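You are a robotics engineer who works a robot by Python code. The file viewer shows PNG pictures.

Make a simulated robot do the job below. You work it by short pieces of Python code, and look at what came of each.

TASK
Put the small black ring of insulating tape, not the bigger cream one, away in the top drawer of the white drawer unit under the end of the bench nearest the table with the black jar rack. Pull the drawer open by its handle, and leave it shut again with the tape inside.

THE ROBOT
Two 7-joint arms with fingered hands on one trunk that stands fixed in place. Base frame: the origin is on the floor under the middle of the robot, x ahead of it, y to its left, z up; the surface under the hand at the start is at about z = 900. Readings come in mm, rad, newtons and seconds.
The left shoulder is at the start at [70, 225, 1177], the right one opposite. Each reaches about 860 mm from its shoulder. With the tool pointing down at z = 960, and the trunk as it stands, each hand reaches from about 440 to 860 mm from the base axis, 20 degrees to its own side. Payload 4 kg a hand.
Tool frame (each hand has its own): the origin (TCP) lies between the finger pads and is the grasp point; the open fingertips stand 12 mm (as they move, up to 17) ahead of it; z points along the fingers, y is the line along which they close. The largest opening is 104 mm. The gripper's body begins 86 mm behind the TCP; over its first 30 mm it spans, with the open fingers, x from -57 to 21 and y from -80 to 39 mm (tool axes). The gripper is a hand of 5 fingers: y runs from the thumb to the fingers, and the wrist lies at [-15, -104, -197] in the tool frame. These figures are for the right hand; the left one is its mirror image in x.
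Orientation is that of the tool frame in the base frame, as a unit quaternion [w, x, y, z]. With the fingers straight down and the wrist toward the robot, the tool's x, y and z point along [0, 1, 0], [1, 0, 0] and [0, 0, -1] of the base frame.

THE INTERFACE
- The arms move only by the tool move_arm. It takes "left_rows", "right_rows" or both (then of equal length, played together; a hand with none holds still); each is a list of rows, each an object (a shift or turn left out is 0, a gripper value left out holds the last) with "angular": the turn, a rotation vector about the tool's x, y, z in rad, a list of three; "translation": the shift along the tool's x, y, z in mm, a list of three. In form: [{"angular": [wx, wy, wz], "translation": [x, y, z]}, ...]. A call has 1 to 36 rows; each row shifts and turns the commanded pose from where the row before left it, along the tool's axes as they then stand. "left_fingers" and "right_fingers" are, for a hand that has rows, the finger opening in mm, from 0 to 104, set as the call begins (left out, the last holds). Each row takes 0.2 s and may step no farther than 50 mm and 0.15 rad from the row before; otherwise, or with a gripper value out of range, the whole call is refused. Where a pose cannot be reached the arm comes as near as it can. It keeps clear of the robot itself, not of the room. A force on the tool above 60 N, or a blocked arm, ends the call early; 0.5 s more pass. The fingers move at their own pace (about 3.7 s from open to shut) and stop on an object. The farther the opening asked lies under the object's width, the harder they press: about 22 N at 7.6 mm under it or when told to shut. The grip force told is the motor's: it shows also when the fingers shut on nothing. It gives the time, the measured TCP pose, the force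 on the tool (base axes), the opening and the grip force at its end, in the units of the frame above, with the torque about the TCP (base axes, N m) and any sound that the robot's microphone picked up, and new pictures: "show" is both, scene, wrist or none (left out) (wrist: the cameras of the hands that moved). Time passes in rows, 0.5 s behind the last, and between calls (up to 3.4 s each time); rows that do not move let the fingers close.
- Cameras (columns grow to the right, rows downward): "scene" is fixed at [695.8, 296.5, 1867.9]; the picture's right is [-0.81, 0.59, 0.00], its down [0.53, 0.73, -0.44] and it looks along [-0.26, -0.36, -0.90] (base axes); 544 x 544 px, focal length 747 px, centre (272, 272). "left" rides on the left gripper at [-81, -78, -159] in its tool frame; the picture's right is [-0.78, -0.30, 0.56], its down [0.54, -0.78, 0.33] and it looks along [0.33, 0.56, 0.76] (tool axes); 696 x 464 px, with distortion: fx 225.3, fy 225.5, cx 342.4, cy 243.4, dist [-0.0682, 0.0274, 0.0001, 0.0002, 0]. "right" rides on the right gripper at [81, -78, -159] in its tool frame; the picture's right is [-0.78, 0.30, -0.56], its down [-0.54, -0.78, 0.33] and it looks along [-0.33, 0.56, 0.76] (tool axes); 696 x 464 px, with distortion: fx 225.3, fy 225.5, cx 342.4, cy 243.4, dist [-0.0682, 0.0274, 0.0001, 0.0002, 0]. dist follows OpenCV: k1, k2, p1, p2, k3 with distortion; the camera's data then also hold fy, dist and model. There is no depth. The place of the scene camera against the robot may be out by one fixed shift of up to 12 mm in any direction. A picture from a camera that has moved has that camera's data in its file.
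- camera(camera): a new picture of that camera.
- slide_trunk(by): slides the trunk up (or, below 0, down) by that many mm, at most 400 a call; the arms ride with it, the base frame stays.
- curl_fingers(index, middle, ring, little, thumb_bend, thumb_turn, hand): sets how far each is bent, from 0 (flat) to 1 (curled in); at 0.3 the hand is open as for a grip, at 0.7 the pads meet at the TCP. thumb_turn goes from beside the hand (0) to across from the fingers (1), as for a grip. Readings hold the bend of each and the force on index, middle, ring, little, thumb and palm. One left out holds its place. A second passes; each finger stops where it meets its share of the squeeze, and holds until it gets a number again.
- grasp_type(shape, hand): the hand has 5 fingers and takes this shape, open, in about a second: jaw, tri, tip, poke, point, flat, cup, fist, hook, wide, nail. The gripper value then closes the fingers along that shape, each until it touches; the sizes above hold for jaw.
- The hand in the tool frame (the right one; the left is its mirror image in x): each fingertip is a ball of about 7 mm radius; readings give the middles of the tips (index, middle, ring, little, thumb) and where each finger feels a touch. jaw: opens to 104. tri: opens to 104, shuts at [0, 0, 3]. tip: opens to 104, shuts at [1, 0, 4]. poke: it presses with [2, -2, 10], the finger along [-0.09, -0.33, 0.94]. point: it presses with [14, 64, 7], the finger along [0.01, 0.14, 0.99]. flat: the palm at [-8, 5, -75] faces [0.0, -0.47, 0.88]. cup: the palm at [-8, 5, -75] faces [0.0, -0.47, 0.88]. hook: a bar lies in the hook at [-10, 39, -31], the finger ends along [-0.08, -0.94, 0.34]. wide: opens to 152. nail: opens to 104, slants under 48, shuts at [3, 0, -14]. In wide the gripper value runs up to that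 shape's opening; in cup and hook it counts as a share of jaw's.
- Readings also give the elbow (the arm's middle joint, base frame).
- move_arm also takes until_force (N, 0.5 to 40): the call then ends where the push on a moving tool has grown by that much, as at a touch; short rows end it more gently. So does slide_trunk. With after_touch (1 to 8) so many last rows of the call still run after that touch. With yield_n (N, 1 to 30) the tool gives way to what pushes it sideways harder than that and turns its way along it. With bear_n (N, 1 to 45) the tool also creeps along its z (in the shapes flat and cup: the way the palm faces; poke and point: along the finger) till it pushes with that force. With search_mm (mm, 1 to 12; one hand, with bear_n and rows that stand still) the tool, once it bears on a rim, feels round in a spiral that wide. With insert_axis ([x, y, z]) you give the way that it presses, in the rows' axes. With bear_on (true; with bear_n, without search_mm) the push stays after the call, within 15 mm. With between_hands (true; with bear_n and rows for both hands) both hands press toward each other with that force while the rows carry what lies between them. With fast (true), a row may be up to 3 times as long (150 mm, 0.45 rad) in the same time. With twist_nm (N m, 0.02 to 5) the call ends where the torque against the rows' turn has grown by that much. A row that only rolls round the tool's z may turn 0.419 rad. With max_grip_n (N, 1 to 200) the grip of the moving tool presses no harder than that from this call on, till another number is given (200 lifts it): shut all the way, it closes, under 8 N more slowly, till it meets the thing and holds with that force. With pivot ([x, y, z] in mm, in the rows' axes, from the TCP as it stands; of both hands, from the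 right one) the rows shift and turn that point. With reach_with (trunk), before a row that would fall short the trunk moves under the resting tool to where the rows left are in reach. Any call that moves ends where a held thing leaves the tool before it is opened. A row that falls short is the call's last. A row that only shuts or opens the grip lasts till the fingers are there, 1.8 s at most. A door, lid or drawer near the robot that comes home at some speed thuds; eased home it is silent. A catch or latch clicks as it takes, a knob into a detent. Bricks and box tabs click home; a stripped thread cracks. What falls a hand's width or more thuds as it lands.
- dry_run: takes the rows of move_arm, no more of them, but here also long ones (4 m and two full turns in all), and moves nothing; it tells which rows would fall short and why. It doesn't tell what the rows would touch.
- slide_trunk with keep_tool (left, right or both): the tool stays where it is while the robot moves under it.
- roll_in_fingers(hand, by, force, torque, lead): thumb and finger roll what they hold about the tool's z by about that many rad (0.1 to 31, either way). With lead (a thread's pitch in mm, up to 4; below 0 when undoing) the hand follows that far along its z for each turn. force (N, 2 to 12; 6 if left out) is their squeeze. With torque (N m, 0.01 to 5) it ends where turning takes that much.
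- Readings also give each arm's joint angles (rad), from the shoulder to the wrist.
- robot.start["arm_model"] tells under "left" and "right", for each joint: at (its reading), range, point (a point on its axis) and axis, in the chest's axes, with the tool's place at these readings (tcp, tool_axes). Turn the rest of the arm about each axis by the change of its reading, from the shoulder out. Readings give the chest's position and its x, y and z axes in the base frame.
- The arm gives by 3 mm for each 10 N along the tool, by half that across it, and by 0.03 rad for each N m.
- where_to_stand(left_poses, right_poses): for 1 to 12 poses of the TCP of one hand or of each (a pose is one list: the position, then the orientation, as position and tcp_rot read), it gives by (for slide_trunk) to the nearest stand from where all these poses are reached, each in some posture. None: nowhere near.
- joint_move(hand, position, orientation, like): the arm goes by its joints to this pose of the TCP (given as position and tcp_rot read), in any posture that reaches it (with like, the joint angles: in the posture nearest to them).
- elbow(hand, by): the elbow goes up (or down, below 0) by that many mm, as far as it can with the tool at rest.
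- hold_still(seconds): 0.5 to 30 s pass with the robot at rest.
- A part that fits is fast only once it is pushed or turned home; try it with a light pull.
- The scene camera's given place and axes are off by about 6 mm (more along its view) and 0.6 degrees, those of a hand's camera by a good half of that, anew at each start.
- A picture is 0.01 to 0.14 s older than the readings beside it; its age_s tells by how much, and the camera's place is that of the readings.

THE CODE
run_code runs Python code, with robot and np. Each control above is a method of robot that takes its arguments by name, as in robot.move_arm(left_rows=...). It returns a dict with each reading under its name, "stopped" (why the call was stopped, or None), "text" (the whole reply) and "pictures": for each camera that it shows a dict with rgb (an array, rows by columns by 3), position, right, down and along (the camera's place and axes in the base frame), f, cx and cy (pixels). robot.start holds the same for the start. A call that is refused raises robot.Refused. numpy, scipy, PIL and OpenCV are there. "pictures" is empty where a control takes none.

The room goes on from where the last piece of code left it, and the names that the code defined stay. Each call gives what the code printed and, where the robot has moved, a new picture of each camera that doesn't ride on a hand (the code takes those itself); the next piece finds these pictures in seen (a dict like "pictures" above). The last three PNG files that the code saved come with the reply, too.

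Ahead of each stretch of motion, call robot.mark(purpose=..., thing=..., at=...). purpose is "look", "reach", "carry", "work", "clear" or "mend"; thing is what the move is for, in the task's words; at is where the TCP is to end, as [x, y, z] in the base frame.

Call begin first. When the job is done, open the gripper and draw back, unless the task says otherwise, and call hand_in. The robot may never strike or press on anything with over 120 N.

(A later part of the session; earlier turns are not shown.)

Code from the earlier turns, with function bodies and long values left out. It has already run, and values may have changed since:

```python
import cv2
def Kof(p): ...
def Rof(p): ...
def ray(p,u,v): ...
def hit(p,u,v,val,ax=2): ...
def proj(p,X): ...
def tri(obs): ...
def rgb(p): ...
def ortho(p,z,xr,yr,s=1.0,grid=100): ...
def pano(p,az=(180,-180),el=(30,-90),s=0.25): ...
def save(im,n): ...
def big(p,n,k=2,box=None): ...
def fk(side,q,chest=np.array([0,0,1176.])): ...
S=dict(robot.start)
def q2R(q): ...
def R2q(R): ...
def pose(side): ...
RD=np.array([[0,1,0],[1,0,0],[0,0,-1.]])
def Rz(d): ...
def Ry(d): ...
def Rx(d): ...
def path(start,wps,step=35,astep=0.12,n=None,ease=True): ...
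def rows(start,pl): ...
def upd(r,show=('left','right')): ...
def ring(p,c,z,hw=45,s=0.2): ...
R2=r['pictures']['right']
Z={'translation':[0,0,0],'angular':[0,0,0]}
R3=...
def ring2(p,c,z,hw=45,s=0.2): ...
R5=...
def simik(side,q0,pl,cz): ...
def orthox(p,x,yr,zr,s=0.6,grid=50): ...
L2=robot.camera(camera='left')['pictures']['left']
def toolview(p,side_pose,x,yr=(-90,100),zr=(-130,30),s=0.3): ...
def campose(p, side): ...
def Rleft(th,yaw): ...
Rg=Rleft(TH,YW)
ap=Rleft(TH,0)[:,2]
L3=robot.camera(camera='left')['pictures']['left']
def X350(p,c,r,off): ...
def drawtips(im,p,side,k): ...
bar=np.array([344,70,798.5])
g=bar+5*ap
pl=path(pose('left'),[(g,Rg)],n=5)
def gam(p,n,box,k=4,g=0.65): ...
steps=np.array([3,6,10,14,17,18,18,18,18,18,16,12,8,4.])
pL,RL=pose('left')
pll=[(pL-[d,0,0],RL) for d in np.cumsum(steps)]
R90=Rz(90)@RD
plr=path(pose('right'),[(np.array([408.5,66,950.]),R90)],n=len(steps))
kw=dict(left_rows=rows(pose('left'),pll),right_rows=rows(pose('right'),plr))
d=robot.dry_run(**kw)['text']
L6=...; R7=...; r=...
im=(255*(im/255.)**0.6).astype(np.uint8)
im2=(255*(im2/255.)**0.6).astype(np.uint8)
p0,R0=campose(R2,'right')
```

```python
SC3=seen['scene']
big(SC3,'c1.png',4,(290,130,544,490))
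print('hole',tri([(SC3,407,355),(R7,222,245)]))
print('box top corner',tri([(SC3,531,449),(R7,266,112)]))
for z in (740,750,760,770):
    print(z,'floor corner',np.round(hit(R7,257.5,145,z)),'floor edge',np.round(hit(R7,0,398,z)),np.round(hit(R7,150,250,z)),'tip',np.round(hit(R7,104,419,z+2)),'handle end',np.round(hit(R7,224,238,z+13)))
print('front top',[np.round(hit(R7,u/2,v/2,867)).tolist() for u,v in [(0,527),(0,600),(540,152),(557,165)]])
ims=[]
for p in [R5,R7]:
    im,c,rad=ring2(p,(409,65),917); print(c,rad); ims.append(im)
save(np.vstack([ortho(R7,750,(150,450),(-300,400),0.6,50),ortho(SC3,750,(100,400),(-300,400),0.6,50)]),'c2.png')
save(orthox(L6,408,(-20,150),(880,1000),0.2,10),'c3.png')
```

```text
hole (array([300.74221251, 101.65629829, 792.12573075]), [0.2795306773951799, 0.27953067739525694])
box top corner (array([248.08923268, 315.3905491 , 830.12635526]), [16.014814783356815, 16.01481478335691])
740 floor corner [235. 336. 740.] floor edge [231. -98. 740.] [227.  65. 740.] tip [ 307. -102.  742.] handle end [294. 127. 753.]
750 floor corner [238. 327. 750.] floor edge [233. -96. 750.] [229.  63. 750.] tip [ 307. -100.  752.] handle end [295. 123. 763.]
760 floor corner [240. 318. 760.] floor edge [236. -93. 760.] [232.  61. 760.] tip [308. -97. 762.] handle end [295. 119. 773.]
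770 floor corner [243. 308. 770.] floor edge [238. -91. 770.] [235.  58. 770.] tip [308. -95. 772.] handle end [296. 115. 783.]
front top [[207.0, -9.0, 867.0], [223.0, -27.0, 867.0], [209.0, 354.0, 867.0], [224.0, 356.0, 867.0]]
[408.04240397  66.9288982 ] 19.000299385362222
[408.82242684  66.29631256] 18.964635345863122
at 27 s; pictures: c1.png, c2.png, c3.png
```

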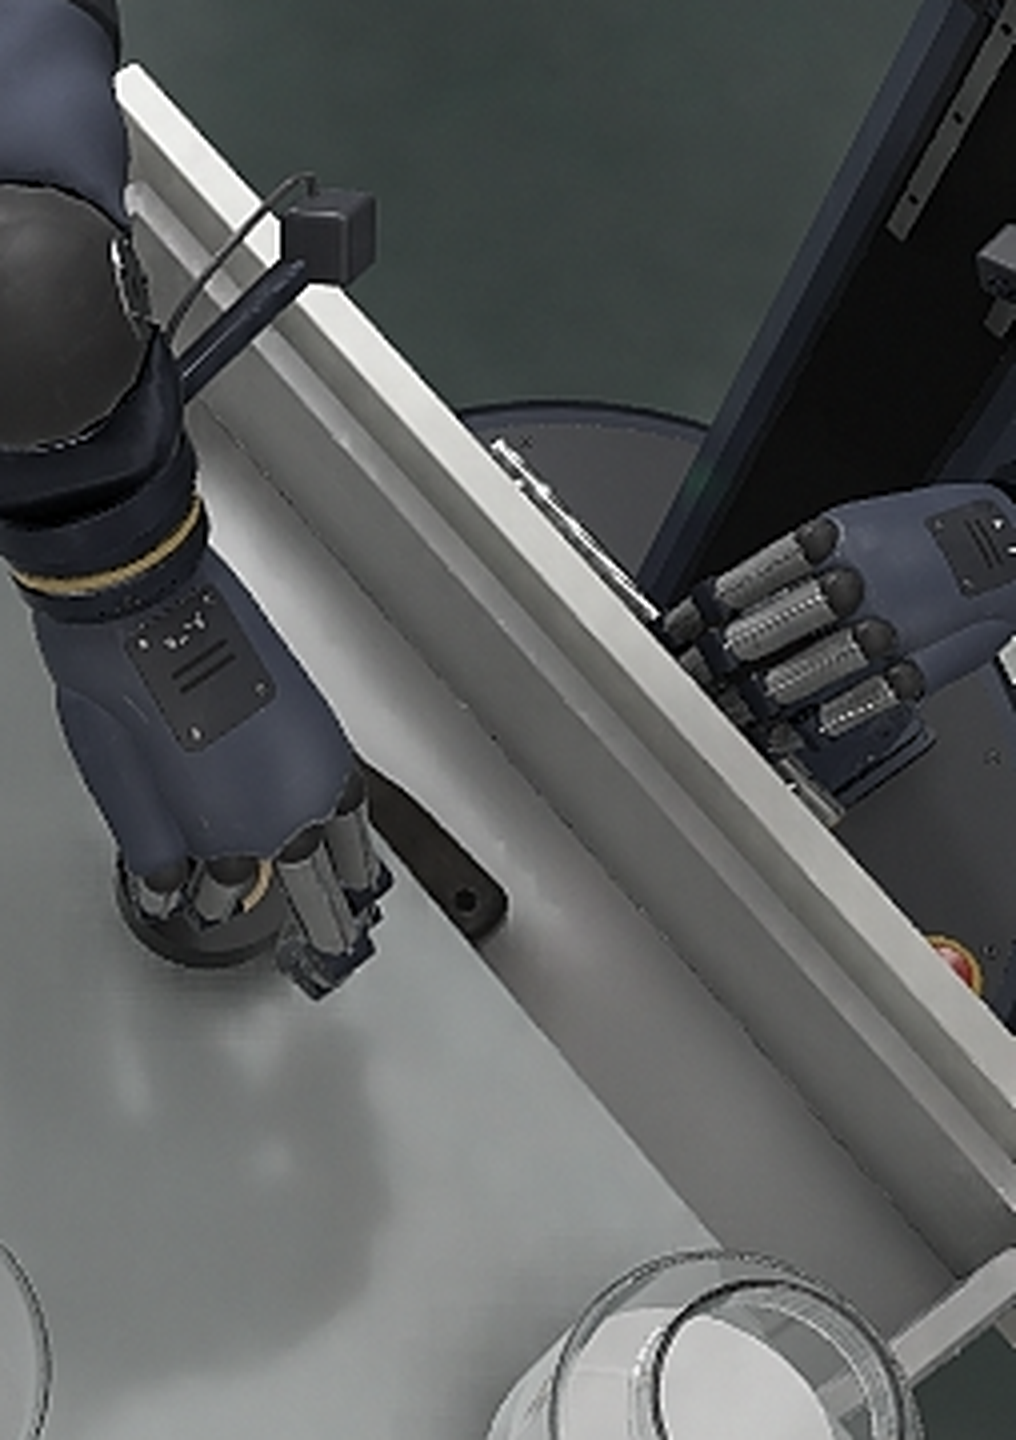

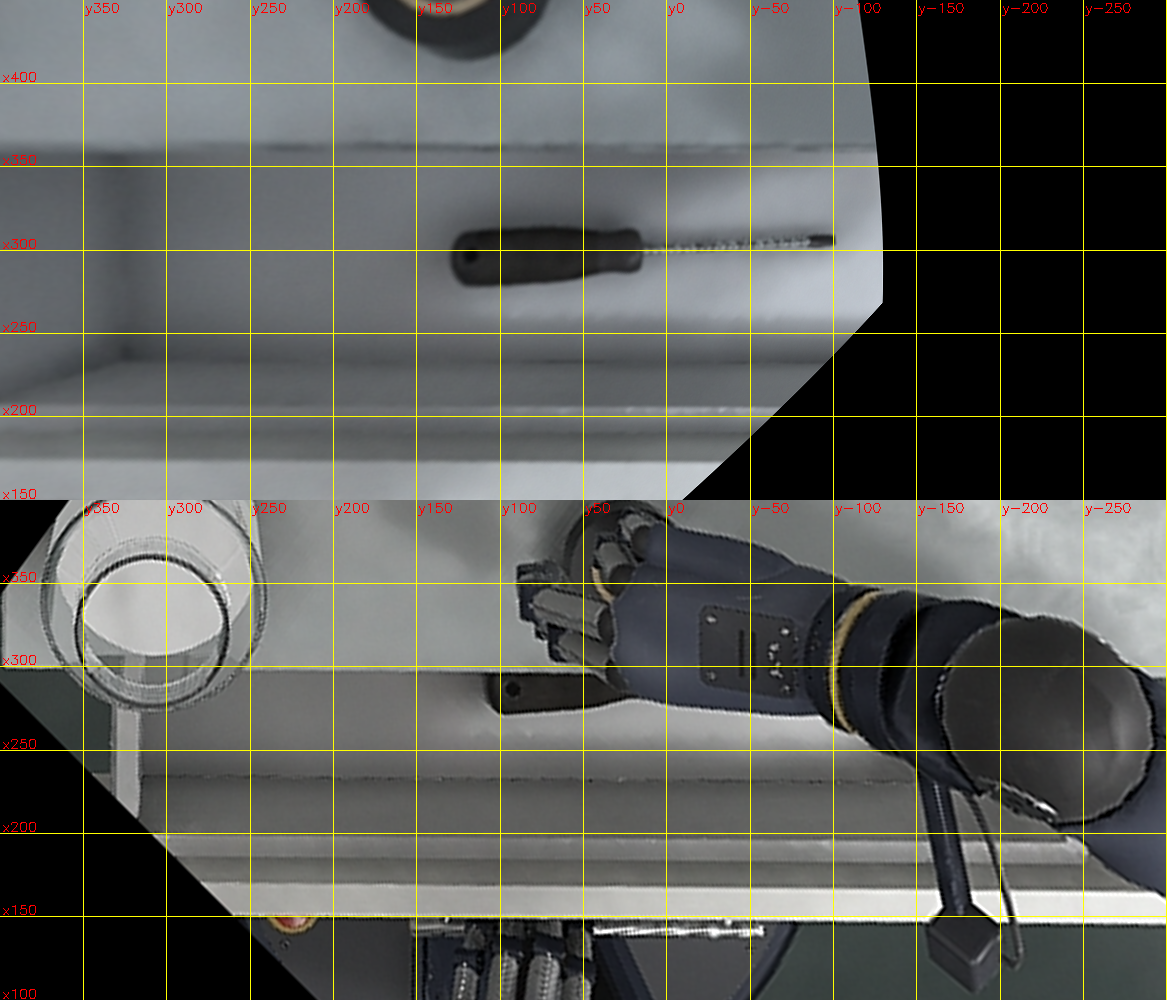

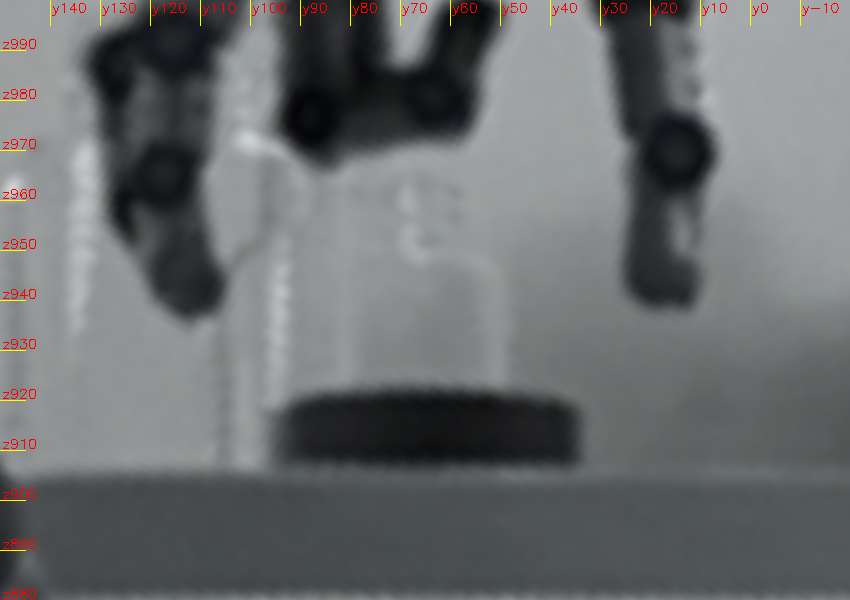

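```python
gp=np.array([408.5,65.5,913.5])
pl=path(pose('right'),[(gp,R90)],n=4)
chk=pl+[(np.array([408,66,935.]),R90),(np.array([281,195,930.]),R90),(np.array([281,195,850.]),R90),(np.array([281,195,765.]),R90)]
d=robot.dry_run(right_rows=rows(pose('right'),chk))['text']; print(d)
def touch(r): print([l for l in r['text'].split('\n') if 'touch' in l])
robot.mark(purpose="mend",thing="small black ring of insulating tape",at=gp.tolist())
r=upd(robot.move_arm(right_rows=rows(pose('right'),pl)),('right',))
if r['stopped'] is None and max(r['right_finger forces'])<1:
    r=upd(robot.move_arm(right_rows=[Z],right_fingers=0,max_grip_n=8,show="wrist"),('right',)); touch(r)
    R8=r['pictures']['right']; gam(R8,'r8.png',(240,180,440,380),5)
    L8=robot.camera(camera='left')['pictures']['left']; save(orthox(L8,408,(-20,150),(880,1000),0.2,10),'c3.png')
```

```text
right hand would fall short: row 8 (row 8: the arm would meet the robot's body; short by 16.0 mm and 0.0 rad; the last pose is in reach with the trunk moved by -50.0 mm; with reach_with the robot looks for a place from which the rows are in reach)
right fingertips at the last pose, as now bent (base frame): [[272.0, 243.0, 762.0], [289.0, 243.0, 762.0], [306.0, 189.0, 821.0], [318.0, 187.0, 828.0], [281.0, 148.0, 763.0]]
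t 28.0 stopped None {} chest [1.5, 0.7, 1429.1]
   right position [407.8, 66.2, 913.9]
   right tcp_rot [0.0, -0.002, 1.0, -0.003]
   right wrist_force [-0.3, -0.1, 0.3]
   right wrist_torque [-0.02, 0.01, -0.02]
   right gripper_width 78.6
   right grasp_force 0.1
   right finger forces [0.0, 0.0, 0.0, 0.1, 0.1, 0.1]
   right fingertips [[9.5, 47.5, 4.3], [-8.0, 47.4, 4.5], [-25.8, -7.0, -54.6], [-37.9, -9.5, -62.1], [-0.1, -47.9, 2.7]]
   right joint angles [0.536, 0.244, -1.117, 1.429, 0.997, -0.977, -0.735]
   right elbow [245.6, -286.2, 1155.4]
t 29.9 stopped None {} chest [1.4, 0.7, 1429.1]
   right position [408.1, 66.2, 914.2]
   right tcp_rot [0.0, -0.002, 1.0, -0.003]
   right wrist_force [0.0, 0.5, -0.1]
   right wrist_torque [0.01, 0.03, 0.02]
   right gripper_width 53.5
   right grasp_force 8.7
   right finger forces [3.7, 3.9, 0.0, 0.0, 7.9, 0.0]
   right fingertips [[8.7, 34.4, 4.0], [-7.6, 35.3, 4.2], [-25.5, -6.5, -61.0], [-35.6, -7.2, -66.9], [-0.3, -35.4, 2.5]]
   right joint angles [0.536, 0.244, -1.117, 1.429, 0.997, -0.977, -0.733]
   right elbow [245.6, -286.2, 1155.4]
['left_touch: [[-5.9, 6.4, 0.9], [8.7, 4.2, -2.2], [26.4, 4.6, -8.2], [42.8, 7.3, -14.7], [-0.4, -4.4, -1.9]]', 'right_touch: [[7.1, 29.1, 4.7], [-8.9, 29.4, 4.2], -, -, [-1.4, -30.2, 2.8]]']
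at 30 s; pictures: scene, r8.png, c3.png
```

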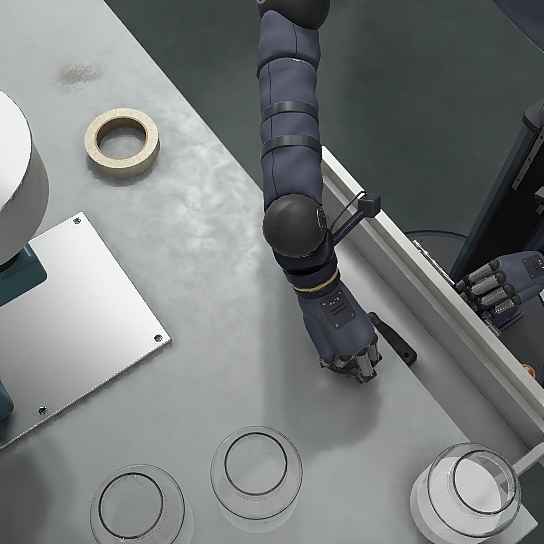

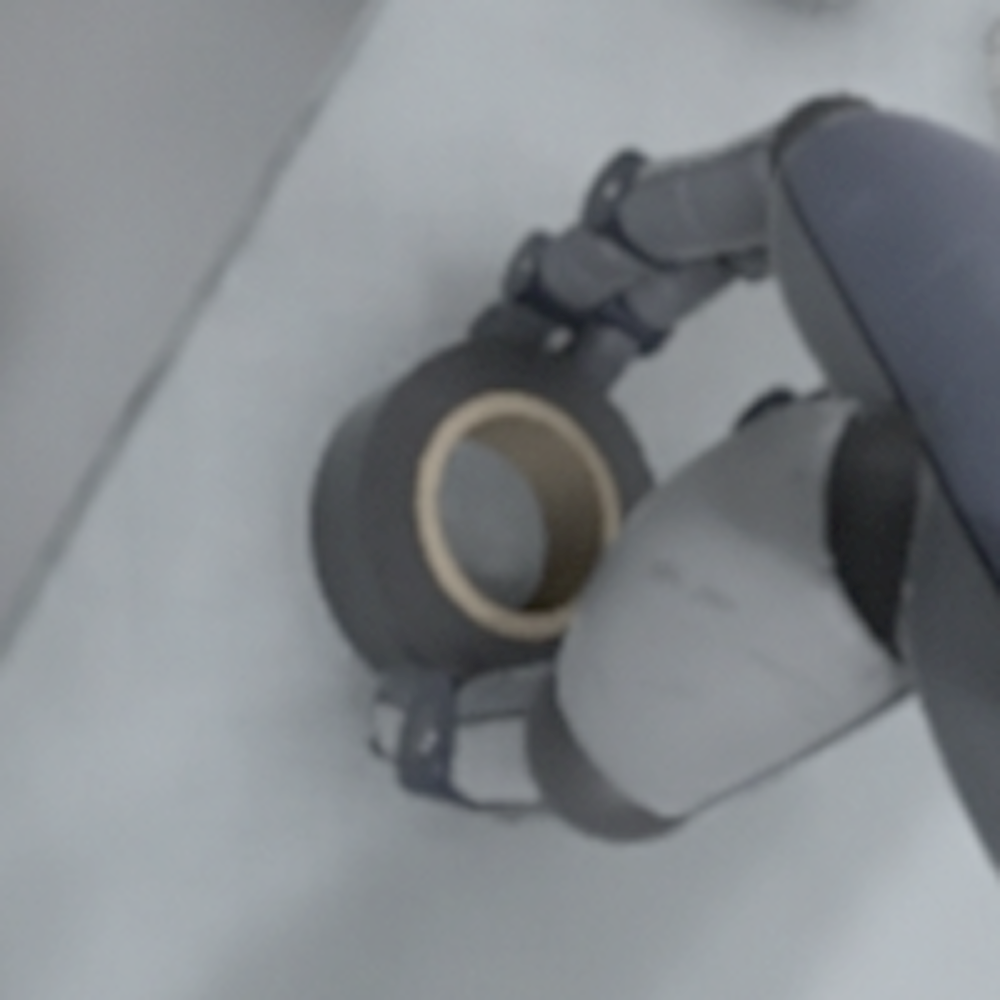

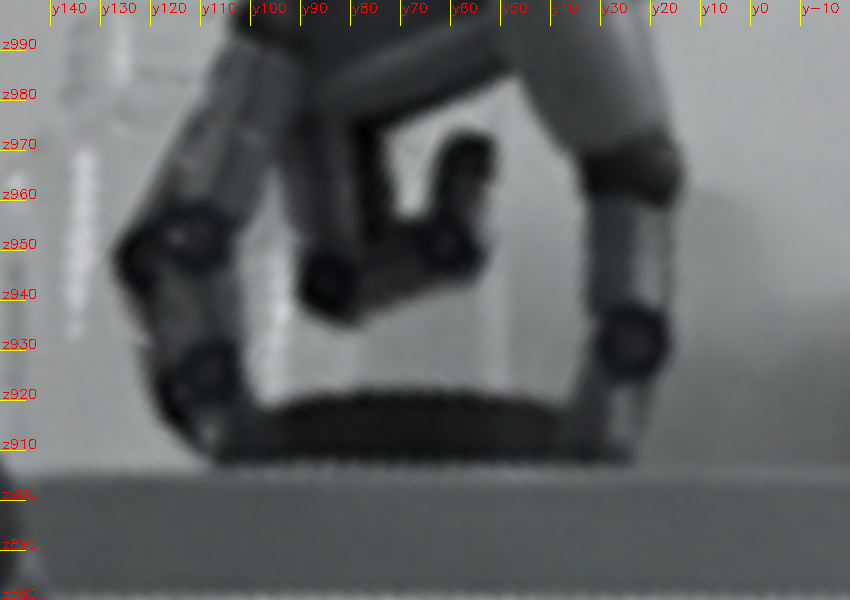

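```python
for yaw in (80,90,100):
  for y in (180,195,220):
    Ry_=Rz(yaw)@RD
    pl=[(np.array([408,66,935.]),R90)]+path((np.array([408,66,935.]),R90),[(np.array([281,y,930.]),Ry_)],n=5,ease=False)+[(np.array([281,y,z],float),Ry_) for z in (890,850,820,800,790,780,770,760)]
    print(yaw,y,robot.dry_run(right_rows=rows(pose('right'),pl))['text'].split('\n')[0])
pl=[(np.array([408,66,935.]),R90),(np.array([281,190,930.]),R90),(np.array([281,190,850.]),R90),(np.array([281,190,770.]),R90)]
for o in simik('right',S['right_joint angles'],pl,1429): print(np.round(o[0],2),np.round(o[1]),np.round(o[2]))
```

```text
80 180 every row is in reach
80 195 right hand would fall short: row 13 (row 13: the arm would meet the robot's body; short by 7.0 mm and 0.0 rad; the last pose is in reach with the trunk moved by -50.0 mm; with reach_with the robot looks for a place from which the rows are in reach)
80 220 right hand would fall short: row 11, 12, 13, 14 (row 11: the arm would meet the robot's body; short by 10.0 mm and 0.0 rad; the last pose is in reach with the trunk moved by -50.0 mm; with reach_with the robot looks for a place from which the rows are in reach)
90 180 every row is in reach
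90 195 right hand would fall short: row 13 (row 13: the arm would meet the robot's body; short by 10.0 mm and 0.0 rad; the last pose is in reach with the trunk moved by -50.0 mm; with reach_with the robot looks for a place from which the rows are in reach)
90 220 right hand would fall short: row 10, 11, 12, 13, 14 (row 10: the arm would meet the robot's body; short by 20.0 mm and 0.0 rad; the last pose is in reach with the trunk moved by -50.0 mm; with reach_with the robot looks for a place from which the rows are in reach)
100 180 every row is in reach
100 195 right hand would fall short: row 12, 13, 14 (row 12: the arm would meet the robot's body; short by 10.0 mm and 0.0 rad; the last pose is in reach with the trunk moved by -50.0 mm; with reach_with the robot looks for a place from which the rows are in reach)
100 220 right hand would fall short: row 9, 10, 11, 12, 13, 14 (row 9: the arm would meet the robot's body; short by 8.0 mm and 0.0 rad; the last pose is in reach with the trunk moved by -100.0 mm; with reach_with the robot looks for a place from which the rows are in reach)
[ 0.55  0.26 -1.11  1.49  0.99 -1.01 -0.69] [ 246. -293. 1158.] [ 423.  -38. 1132.]
[ 0.42  0.02 -1.31  1.53  0.59 -1.   -0.31] [ 208. -212. 1129.] [ 296.   86. 1127.]
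[ 0.38 -0.02 -1.35  1.25  0.64 -0.78 -0.45] [ 196. -198. 1125.] [ 296.   86. 1047.]
[ 0.37 -0.14 -1.39  0.84  0.86 -0.52 -0.72] [ 191. -158. 1129.] [296.  86. 967.]
at 30 s; pictures: scene
```

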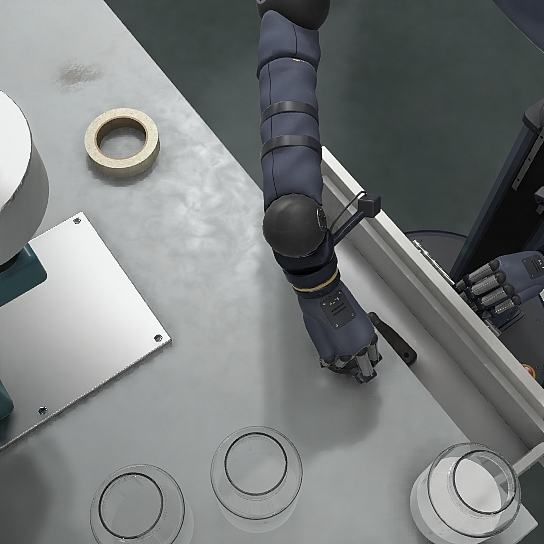

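```python
robot.mark(purpose="carry",thing="small black ring of insulating tape",at=[281,180,775])
p0,R0=pose('right')
pl=[(p0+[0,0,d],R0) for d in (2,6,12,18)]
r=upd(robot.move_arm(right_rows=rows(pose('right'),pl),show="wrist"),('right',)); touch(r)
R9=r['pictures']['right']
def inhand(p):
    p0,R0=campose(p,'right'); im,c,rad=ring2(p,np.round(p0[:2]),p0[2]+5); return np.round(c-p0[:2],1),round(rad,1)
a,b=inhand(R8),inhand(R9); print(a,b)
L9=robot.camera(camera='left')['pictures']['left']; save(orthox(L9,408,(-20,150),(880,1000),0.2,10),'c3.png')
if r['stopped'] is None and np.linalg.norm(a[0]-b[0])<1.0 and r['right_grasp_force']>6:
    pl=path(pose('right'),[(np.array([292,168,932.]),R90),(np.array([281,180,915.]),R90)],step=20)
    r=upd(robot.move_arm(right_rows=rows(pose('right'),pl),show="wrist"),('right',)); touch(r)
    R10=robot.camera(camera='right')['pictures']['right']; print(inhand(R10)); big(R10,'r10.png')
else: big(R9,'r9.png')
```

```text
t 31.2 stopped None {} chest [1.4, 0.7, 1429.1]
   right position [408.0, 67.8, 930.7]
   right tcp_rot [-0.001, -0.001, 1.0, -0.004]
   right wrist_force [0.2, -0.4, 0.0]
   right wrist_torque [-0.01, 0.01, -0.02]
   right gripper_width 54.1
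   right grasp_force 7.7
   right finger forces [3.8, 4.2, 0.0, 0.0, 7.8, 0.1]
   right fingertips [[8.7, 34.4, 4.0], [-7.6, 35.3, 4.2], [-24.8, -5.0, -65.3], [-37.4, -6.1, -70.3], [-0.3, -35.4, 2.5]]
   right joint angles [0.548, 0.255, -1.112, 1.485, 0.986, -1.014, -0.689]
   right elbow [246.5, -290.2, 1159.3]
['left_touch: [[-6.2, 5.6, 1.3], [9.0, 3.9, -2.1], [27.0, 5.0, -8.3], [42.6, 7.2, -14.8], [-1.4, -3.4, -2.1]]', 'right_touch: [[6.9, 29.3, 4.1], [-7.9, 30.5, 4.1], -, -, [-1.3, -30.3, 3.1]]']
(array([-0.7,  0.2]), np.float64(18.3)) (array([-0.2,  0.1]), np.float64(18.5))
t 33.6 stopped None {} chest [1.4, 0.7, 1429.1]
   right position [281.5, 177.8, 916.6]
   right tcp_rot [0.001, -0.001, 1.0, 0.004]
   right wrist_force [-0.2, -0.1, 0.0]
   right wrist_torque [0.01, -0.03, 0.01]
   right gripper_width 54.1
   right grasp_force 8.2
   right finger forces [3.9, 4.1, 0.0, 0.0, 7.8, 0.0]
   right fingertips [[8.7, 34.4, 4.0], [-7.6, 35.3, 4.2], [-24.8, -5.0, -65.3], [-37.4, -6.1, -70.3], [-0.3, -35.4, 2.5]]
   right joint angles [0.367, 0.047, -1.271, 1.536, 0.588, -0.983, -0.379]
   right elbow [192.6, -220.5, 1121.9]
['left_touch: [[-5.3, 6.3, 0.0], [8.9, 4.9, -2.2], [26.6, 4.7, -7.5], [42.7, 6.4, -13.9], [-0.2, -3.4, -1.6]]', 'right_touch: [[7.5, 28.9, 4.3], [-8.4, 29.7, 4.1], -, -, [-0.4, -29.7, 3.4]]']
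Traceback (most recent call last):
  File "code25", line 14, in <module>
    R10=robot.camera(camera='right')['pictures']['right']; print(inhand(R10)); big(R10,'r10.png')
                                                                 ~~~~~~^^^^^
  File "code25", line 8, in inhand
    p0,R0=campose(p,'right'); im,c,rad=ring2(p,np.round(p0[:2]),p0[2]+5); return np.round(c-p0[:2],1),round(rad,1)
                                       ~~~~~^^^^^^^^^^^^^^^^^^^^^^^^^^^^
  File "code9", line 5, in ring2
    thr=np.percentile(f[...,0][m],90)*0.85
        ~~~~~~~~~~~~~^^^^^^^^^^^^^^^^
IndexError: index -1 is out of bounds for axis 0 with size 0
at 34 s; pictures: scene, c3.png
```

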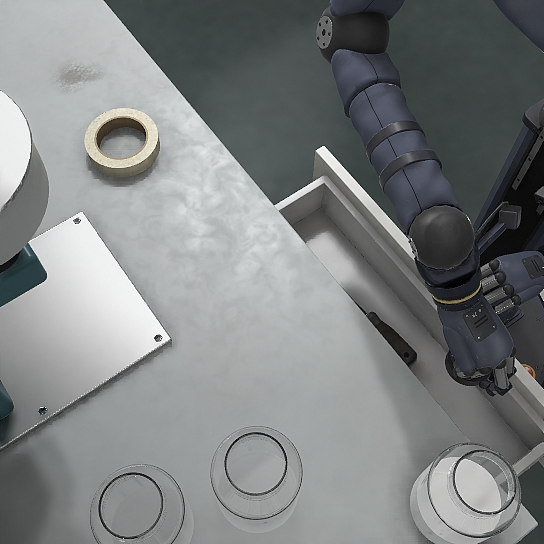

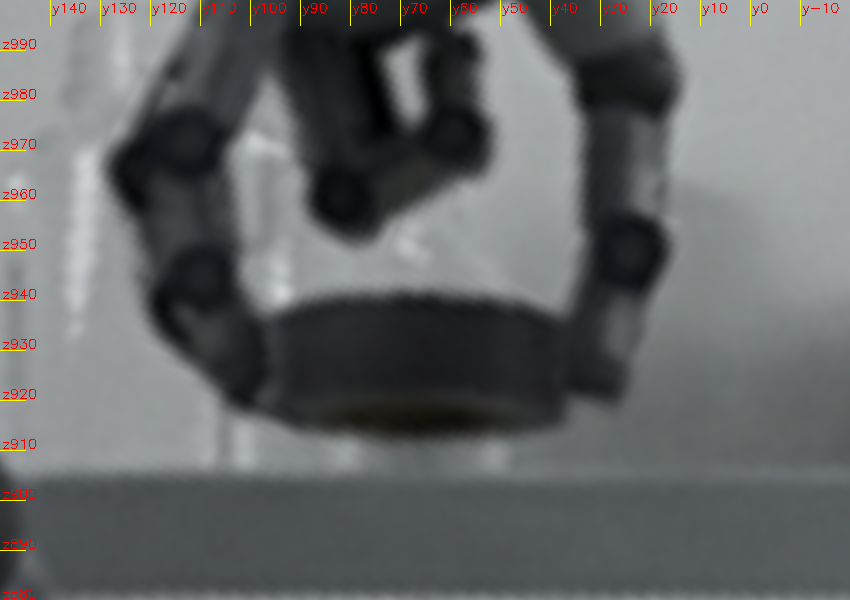

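```python
SC4=seen['scene']
gam(R10,'r10.png',(0,0,696,464),2,0.75)
print(R10['position'])
save(np.vstack([(255*(ortho(p,760,(200,400),(-150,380),0.45,50)/255.)**0.7).astype(np.uint8) for p in (R7,R10,SC4)]),'c2.png')
```

```text
[ 198.7   97.4 1074.6]
at 34 s; pictures: r10.png, c2.png
```

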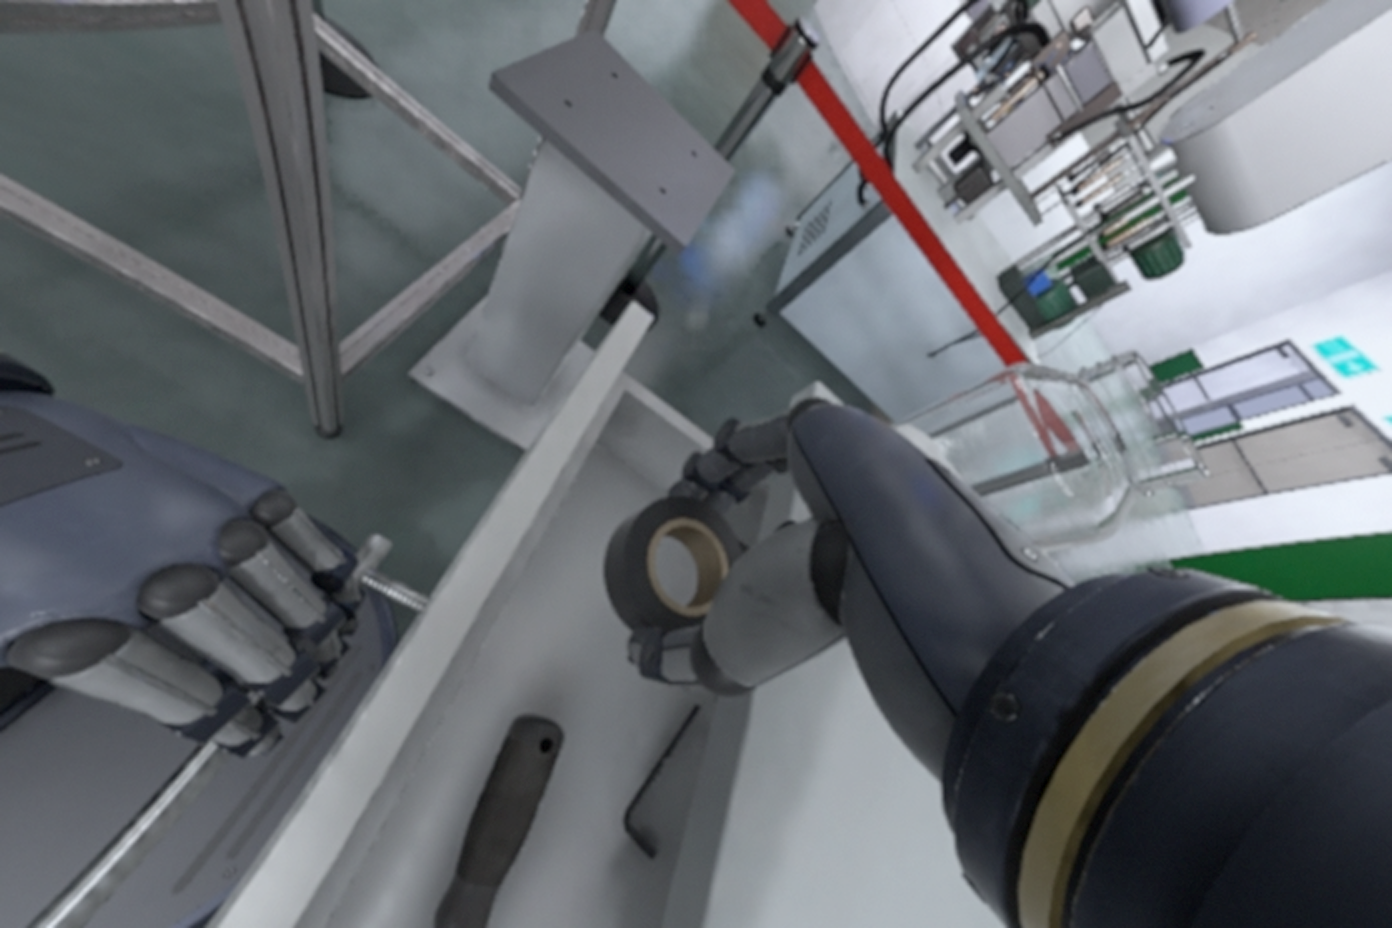

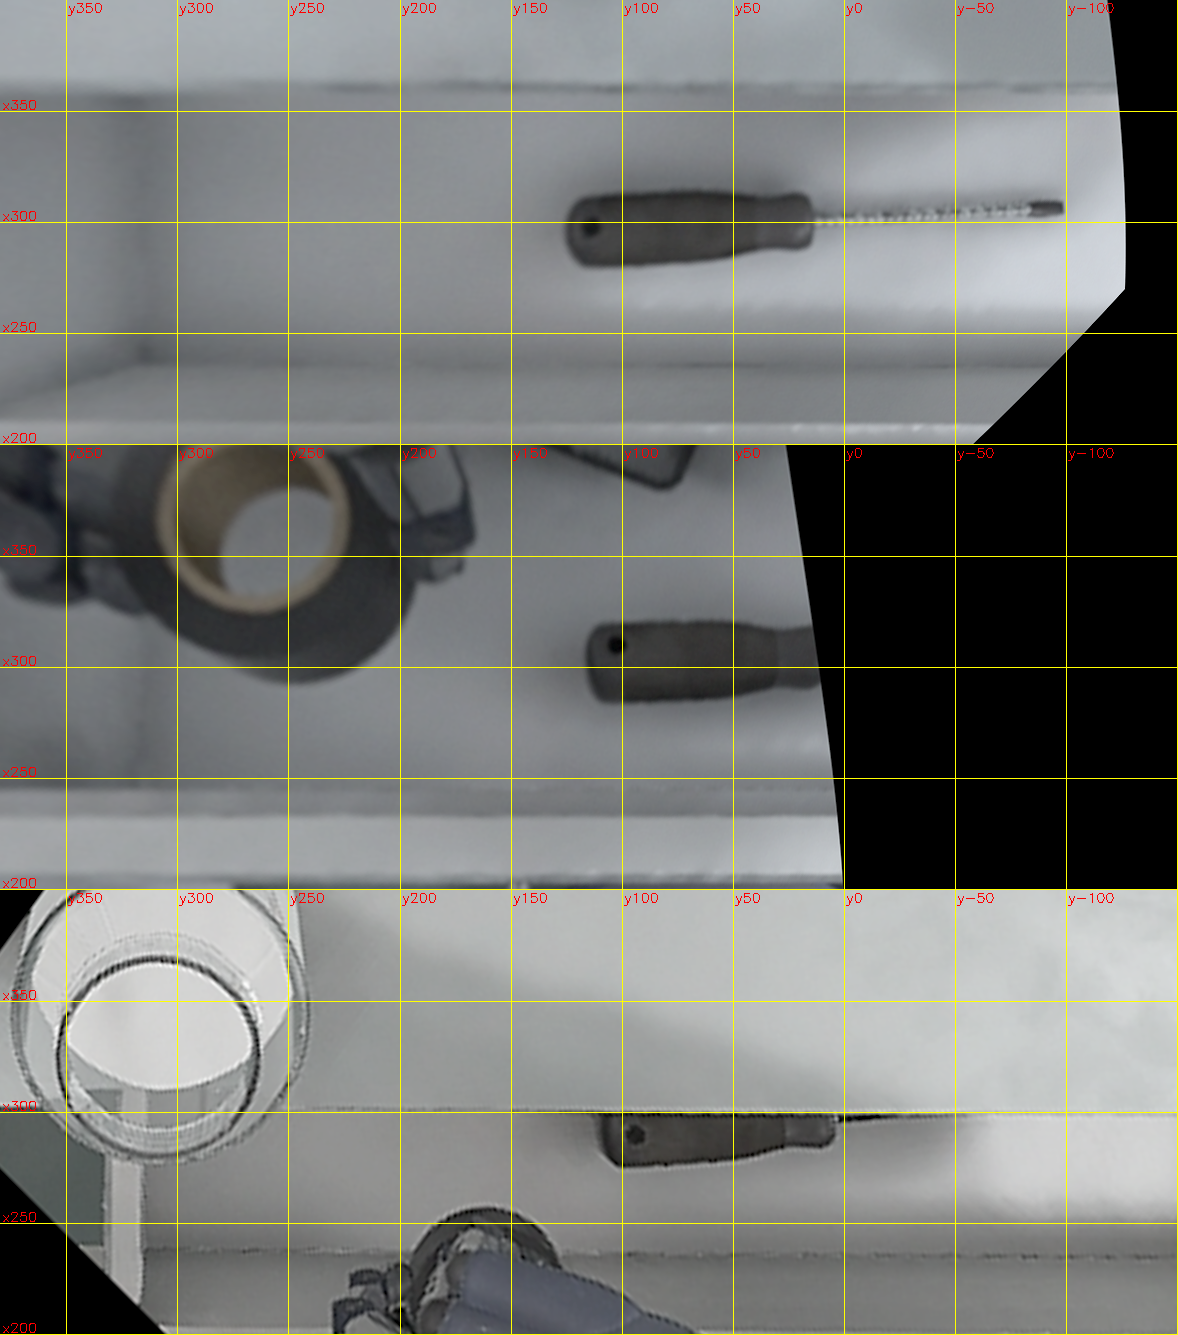

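```python
robot.mark(purpose="carry",thing="small black ring of insulating tape",at=[280,179,774])
pl=path(pose('right'),[(np.array([280,178,788.]),R90)],step=20)
rr=rows(pose('right'),pl)
d=robot.dry_run(right_rows=rr+[{'translation':[0,0,8]}]*3)['text']; print(d)
if d.startswith('every row'):
    r=upd(robot.move_arm(right_rows=rr),('right',)); touch(r)
    if r['stopped'] is None and np.linalg.norm(r['right_wrist_force'])<2.5:
        r=upd(robot.move_arm(right_rows=[{'translation':[0,0,2.0]}]*10,until_force=2.0),('right',)); touch(r)
    R11=robot.camera(camera='right')['pictures']['right']; gam(R11,'r11.png',(0,0,696,464),2,0.75)
```

```text
every row is in reach
right fingertips at the last pose, as now bent (base frame): [[272.0, 213.0, 760.0], [289.0, 214.0, 760.0], [305.0, 174.0, 829.0], [317.0, 173.0, 835.0], [280.0, 144.0, 761.0]]
t 36.2 stopped None {} chest [1.0, 0.7, 1429.1]
   right position [278.6, 179.4, 787.0]
   right tcp_rot [0.0, 0.002, 1.0, 0.0]
   right wrist_force [-0.9, -0.3, -0.5]
   right wrist_torque [0.02, -0.02, -0.03]
   right gripper_width 53.4
   right grasp_force 7.8
   right finger forces [3.7, 4.1, 0.1, 0.1, 7.7, 0.0]
   right fingertips [[8.7, 34.4, 4.0], [-7.6, 35.3, 4.2], [-24.8, -5.0, -65.3], [-37.4, -6.1, -70.3], [-0.3, -35.4, 2.5]]
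   right joint angles [0.408, -0.063, -1.466, 0.998, 0.791, -0.55, -0.545]
   right elbow [201.9, -183.9, 1128.7]
['left_touch: [[-4.5, 4.7, 0.3], [9.2, 4.6, -2.1], [27.0, 5.3, -8.1], [43.3, 6.7, -14.0], [-0.3, -3.6, -1.9]]', 'right_touch: [[7.1, 29.1, 4.1], [-8.7, 30.9, 3.2], -, -, [-0.8, -29.3, 3.7]]']
t 38.6 stopped stopped in row 9 (right hand): the force on the tool changed by as much as was asked; the commanded pose now lies on the row's line, as far along as the tool got {} chest [0.6, 0.6, 1429.1]
   right position [279.5, 177.6, 775.2]
   right tcp_rot [0.0, 0.002, 1.0, 0.0]
   right wrist_force [0.4, -0.2, 0.2]
   right wrist_torque [0.0, -0.02, -0.02]
   right gripper_width 53.4
   right grasp_force 7.6
   right finger forces [3.7, 4.2, 0.1, 0.0, 7.7, 0.0]
   right fingertips [[8.7, 34.4, 4.0], [-7.6, 35.3, 4.2], [-24.8, -5.0, -65.3], [-37.4, -6.1, -70.3], [-0.3, -35.4, 2.5]]
   right joint angles [0.407, -0.084, -1.475, 0.929, 0.841, -0.51, -0.602]
   right elbow [202.6, -178.6, 1130.3]
['left_touch: [[-4.0, 7.0, 0.6], [8.0, 4.7, -3.5], [26.7, 5.0, -8.6], [43.1, 5.9, -14.8], [0.3, -3.8, -2.6]]', 'right_touch: [[7.1, 29.4, 3.6], [-8.3, 29.5, 4.2], -, -, [-1.0, -30.1, 3.1]]']
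at 39 s; pictures: scene, r11.png
```

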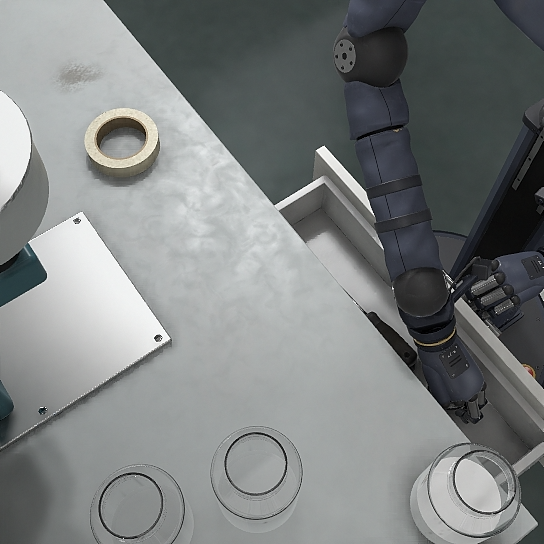

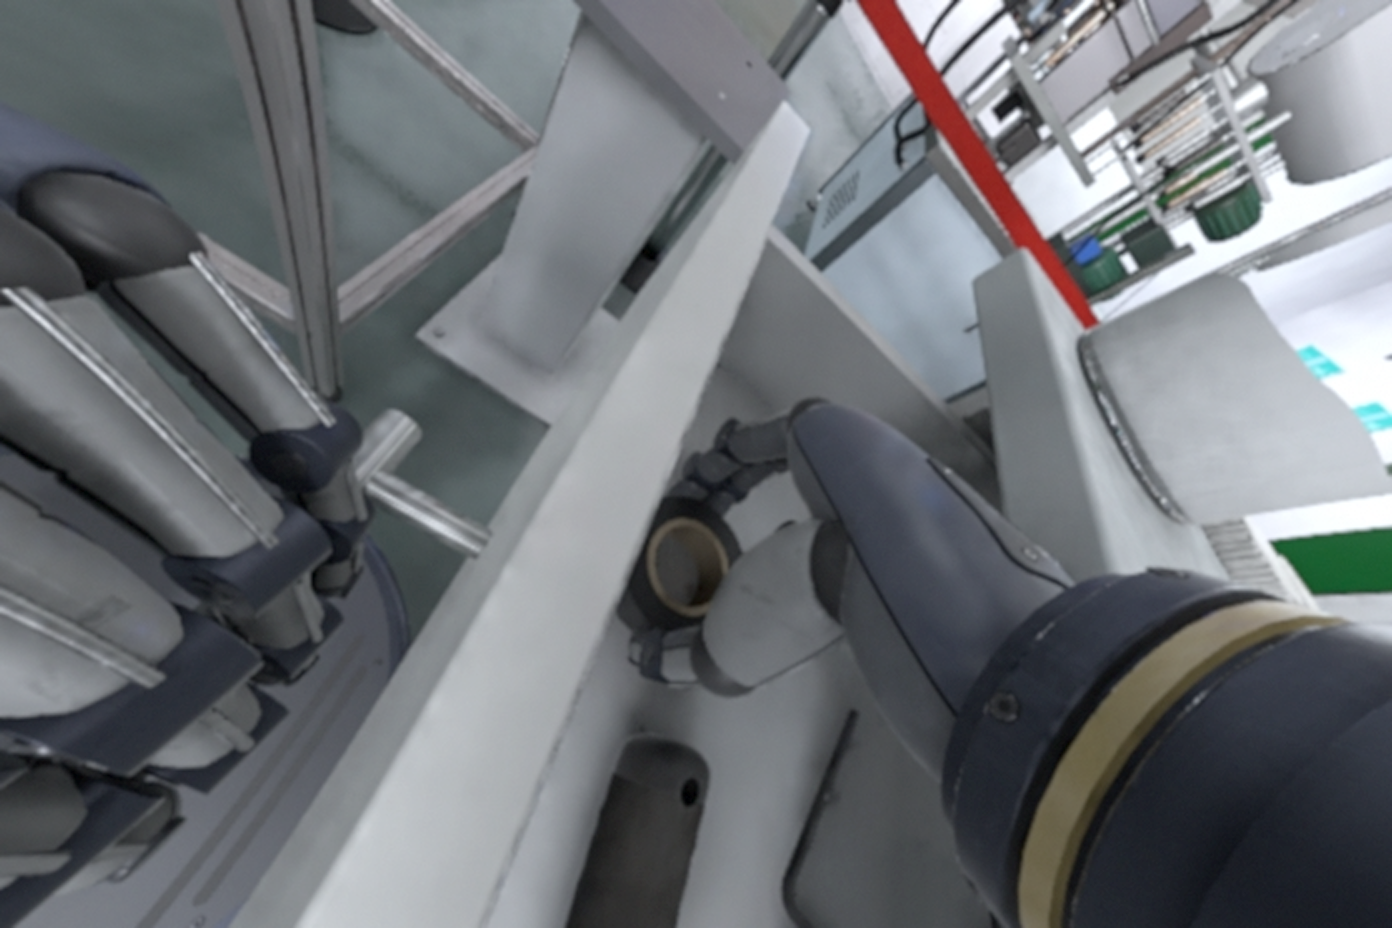

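```python
robot.mark(purpose="clear",thing="small black ring of insulating tape",at=[295,70,990])
r=upd(robot.move_arm(right_rows=[Z],right_fingers=72),())
print(S['right_gripper_width'],S['right_finger forces'])
if max(S['right_finger forces'])<0.6:
    p0,R0=pose('right')
    pl=path(pose('right'),[(np.array([p0[0],p0[1],850.]),R90),(np.array([283,150,930.]),R90),(np.array([295,70,990.]),R90)],step=30)
    r=upd(robot.move_arm(right_rows=rows(pose('right'),pl)))
R12=robot.camera(camera='right')['pictures']['right']; gam(R12,'r12.png',(0,0,696,464),2,0.75)
```

```text
t 40.1 stopped None {} chest [0.5, 0.7, 1429.1]
72.7 [0.0, 0.1, 0.0, 0.0, 0.0, 0.1]
t 42.6 stopped None {} chest [1.0, 0.8, 1429.1]
   left position [172.6, 71.1, 791.2]
   left tcp_rot [0.375, 0.684, 0.595, 0.195]
   left wrist_force [1.8, -0.3, 0.6]
   left wrist_torque [0.12, 0.0, -0.14]
   left gripper_width 1.0
   left grasp_force 22.0
   left finger forces [10.0, 2.1, 0.8, 4.0, 15.7, 0.0]
   left fingertips [[-5.7, 9.1, 4.0], [11.3, 2.9, 3.5], [27.9, 2.5, 1.4], [43.6, 8.9, -13.1], [0.3, -7.4, 1.7]]
   left joint angles [-0.543, -0.014, -0.339, 0.794, 0.068, 1.234, -0.023]
   left elbow [-86.7, 213.9, 1136.7]
   right position [295.6, 71.1, 988.7]
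   right tcp_rot [0.0, 0.002, 1.0, 0.001]
   right wrist_force [0.1, -1.0, -0.2]
   right wrist_torque [0.04, -0.01, 0.04]
   right gripper_width 72.6
   right grasp_force 0.0
   right finger forces [0.0, 0.0, 0.0, 0.0, 0.0, 0.0]
   right fingertips [[8.9, 43.3, 3.7], [-8.1, 43.6, 3.3], [-25.2, -7.9, -56.7], [-36.0, -7.7, -62.3], [0.6, -44.2, 2.9]]
   right joint angles [0.553, 0.401, -1.328, 1.957, 0.766, -1.051, -0.216]
   right elbow [237.8, -334.0, 1167.1]
at 43 s; pictures: scene, r12.png
```

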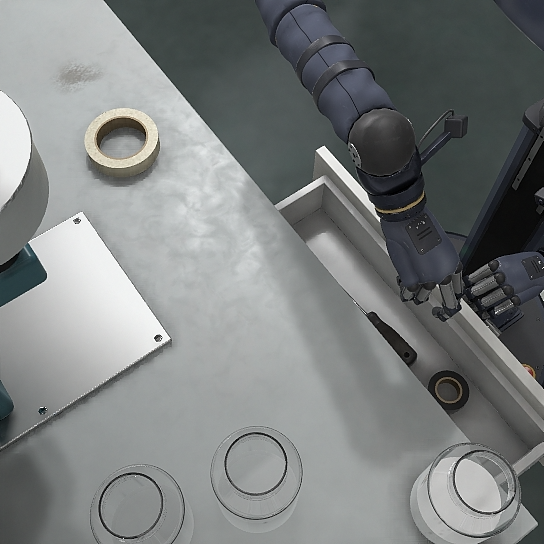

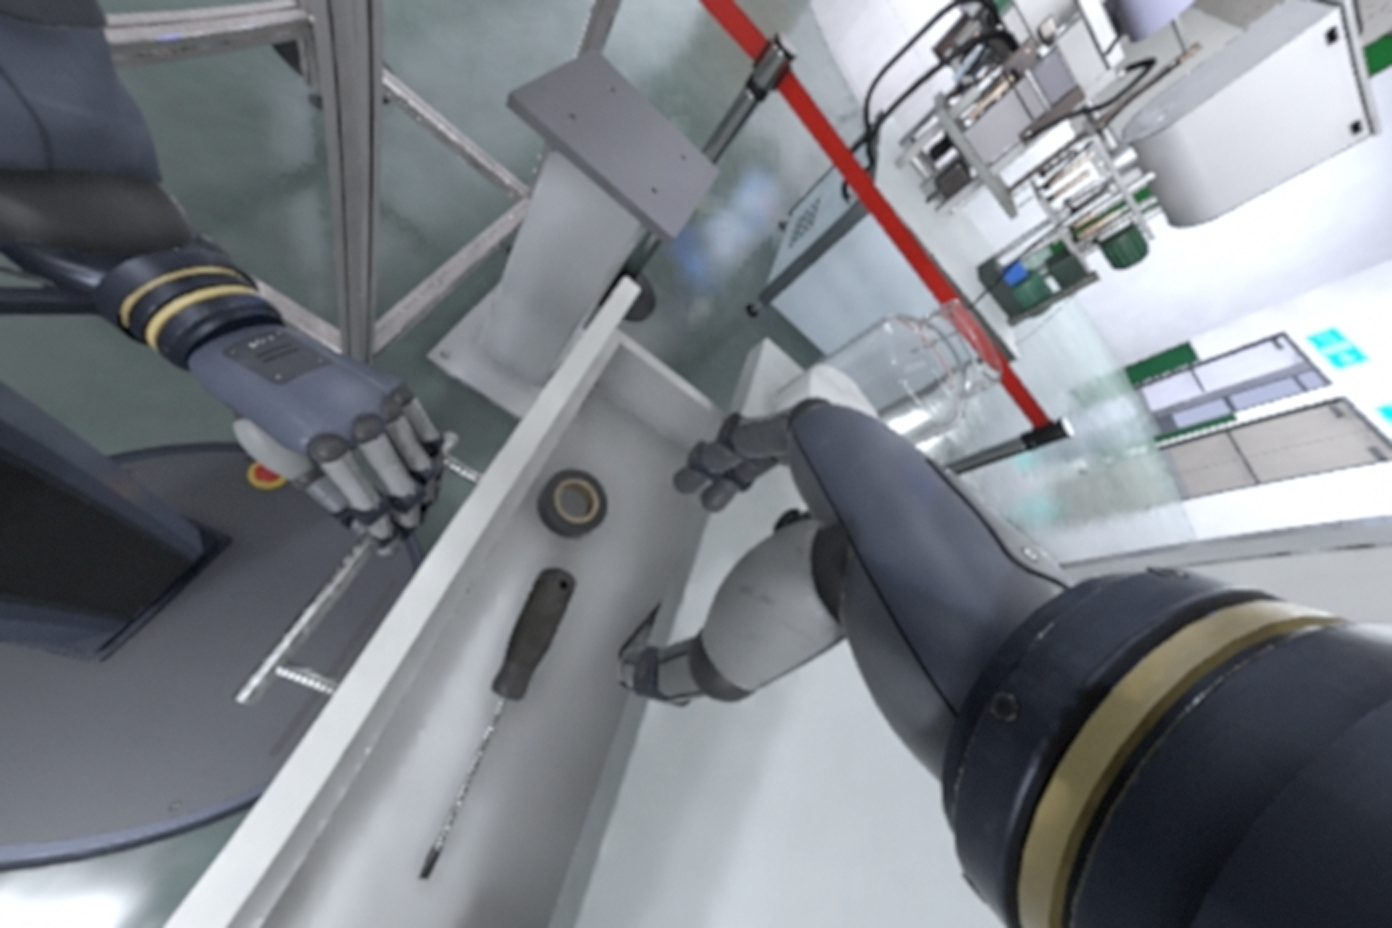

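```python
robot.mark(purpose="work",thing="top drawer, by its handle",at=[353,70,793])
steps=np.array([3,6,10,14,17,18,18,18,18,16,13,9,5.]); print(steps.sum())
pL,RL=pose('left')
pll=[(pL+[d,0,0],RL) for d in np.cumsum(steps)]
rr=rows(pose('left'),pll); fwd=lambda d:{'translation':[float(v) for v in RL.T@[d,0,0]]}
d=robot.dry_run(left_rows=rr+[fwd(28)])['text']; print(d)
if d.startswith('every row'):
    r=upd(robot.move_arm(left_rows=rr),('left',)); touch(r)
    if r['stopped'] is None:
        r=upd(robot.move_arm(left_rows=[fwd(2.5)]*12,until_force=12),('left',)); touch(r)
L13=robot.camera(camera='left')['pictures']['left']; gam(L13,'l13.png',(0,0,696,464),2,0.75)
R13=robot.camera(camera='right')['pictures']['right']; gam(R13,'r13.png',(0,0,696,464),2,0.75)
```

```text
165.0
every row is in reach
left fingertips at the last pose, as now bent (base frame): [[371.0, 66.0, 797.0], [370.0, 81.0, 790.0], [371.0, 99.0, 788.0], [369.0, 117.0, 800.0], [360.0, 71.0, 786.0]]
t 45.6 stopped None {} chest [0.5, 0.4, 1428.9]
   left position [331.1, 71.4, 789.7]
   left tcp_rot [0.372, 0.685, 0.596, 0.193]
   left wrist_force [-4.3, -1.3, -1.6]
   left wrist_torque [0.07, -0.08, -0.22]
   left gripper_width 0.1
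   left grasp_force 21.8
   left finger forces [5.9, 0.0, 0.1, 5.2, 19.2, 0.1]
   left fingertips [[-6.9, 3.9, 3.5], [11.0, -0.6, 1.9], [26.8, -4.1, -2.2], [42.4, 2.6, -12.8], [-0.6, -6.1, 2.1]]
   left joint angles [-0.298, -0.017, -0.314, 0.845, 0.087, 0.942, 0.028]
   left elbow [-10.8, 214.2, 1109.8]
['left_touch: [[-7.0, 2.1, -4.3], -, -, [45.1, 3.8, -22.4], [-0.8, -5.2, -6.8]]']
t 48.2 stopped None {'heard': 'click'} chest [-1.1, 0.4, 1428.9]
   left position [361.2, 71.8, 789.1]
   left tcp_rot [0.374, 0.684, 0.596, 0.194]
   left wrist_force [-10.0, 2.2, -3.5]
   left wrist_torque [0.02, -0.11, -0.07]
   left gripper_width 0.1
   left grasp_force 22.1
   left finger forces [0.0, 0.0, 0.0, 2.5, 22.7, 0.0]
   left fingertips [[-7.1, 3.3, 3.5], [10.5, -0.9, 0.8], [25.5, -2.7, -1.7], [41.9, 2.1, -11.6], [-1.2, -7.5, 1.5]]
   left joint angles [-0.237, -0.023, -0.309, 0.813, 0.091, 0.915, 0.038]
   left elbow [14.1, 211.5, 1104.5]
['left_touch: [-, -, -, [43.1, 2.8, -21.6], [-0.6, -5.9, -8.2]]']
at 48 s; pictures: scene, l13.png, r13.png
```

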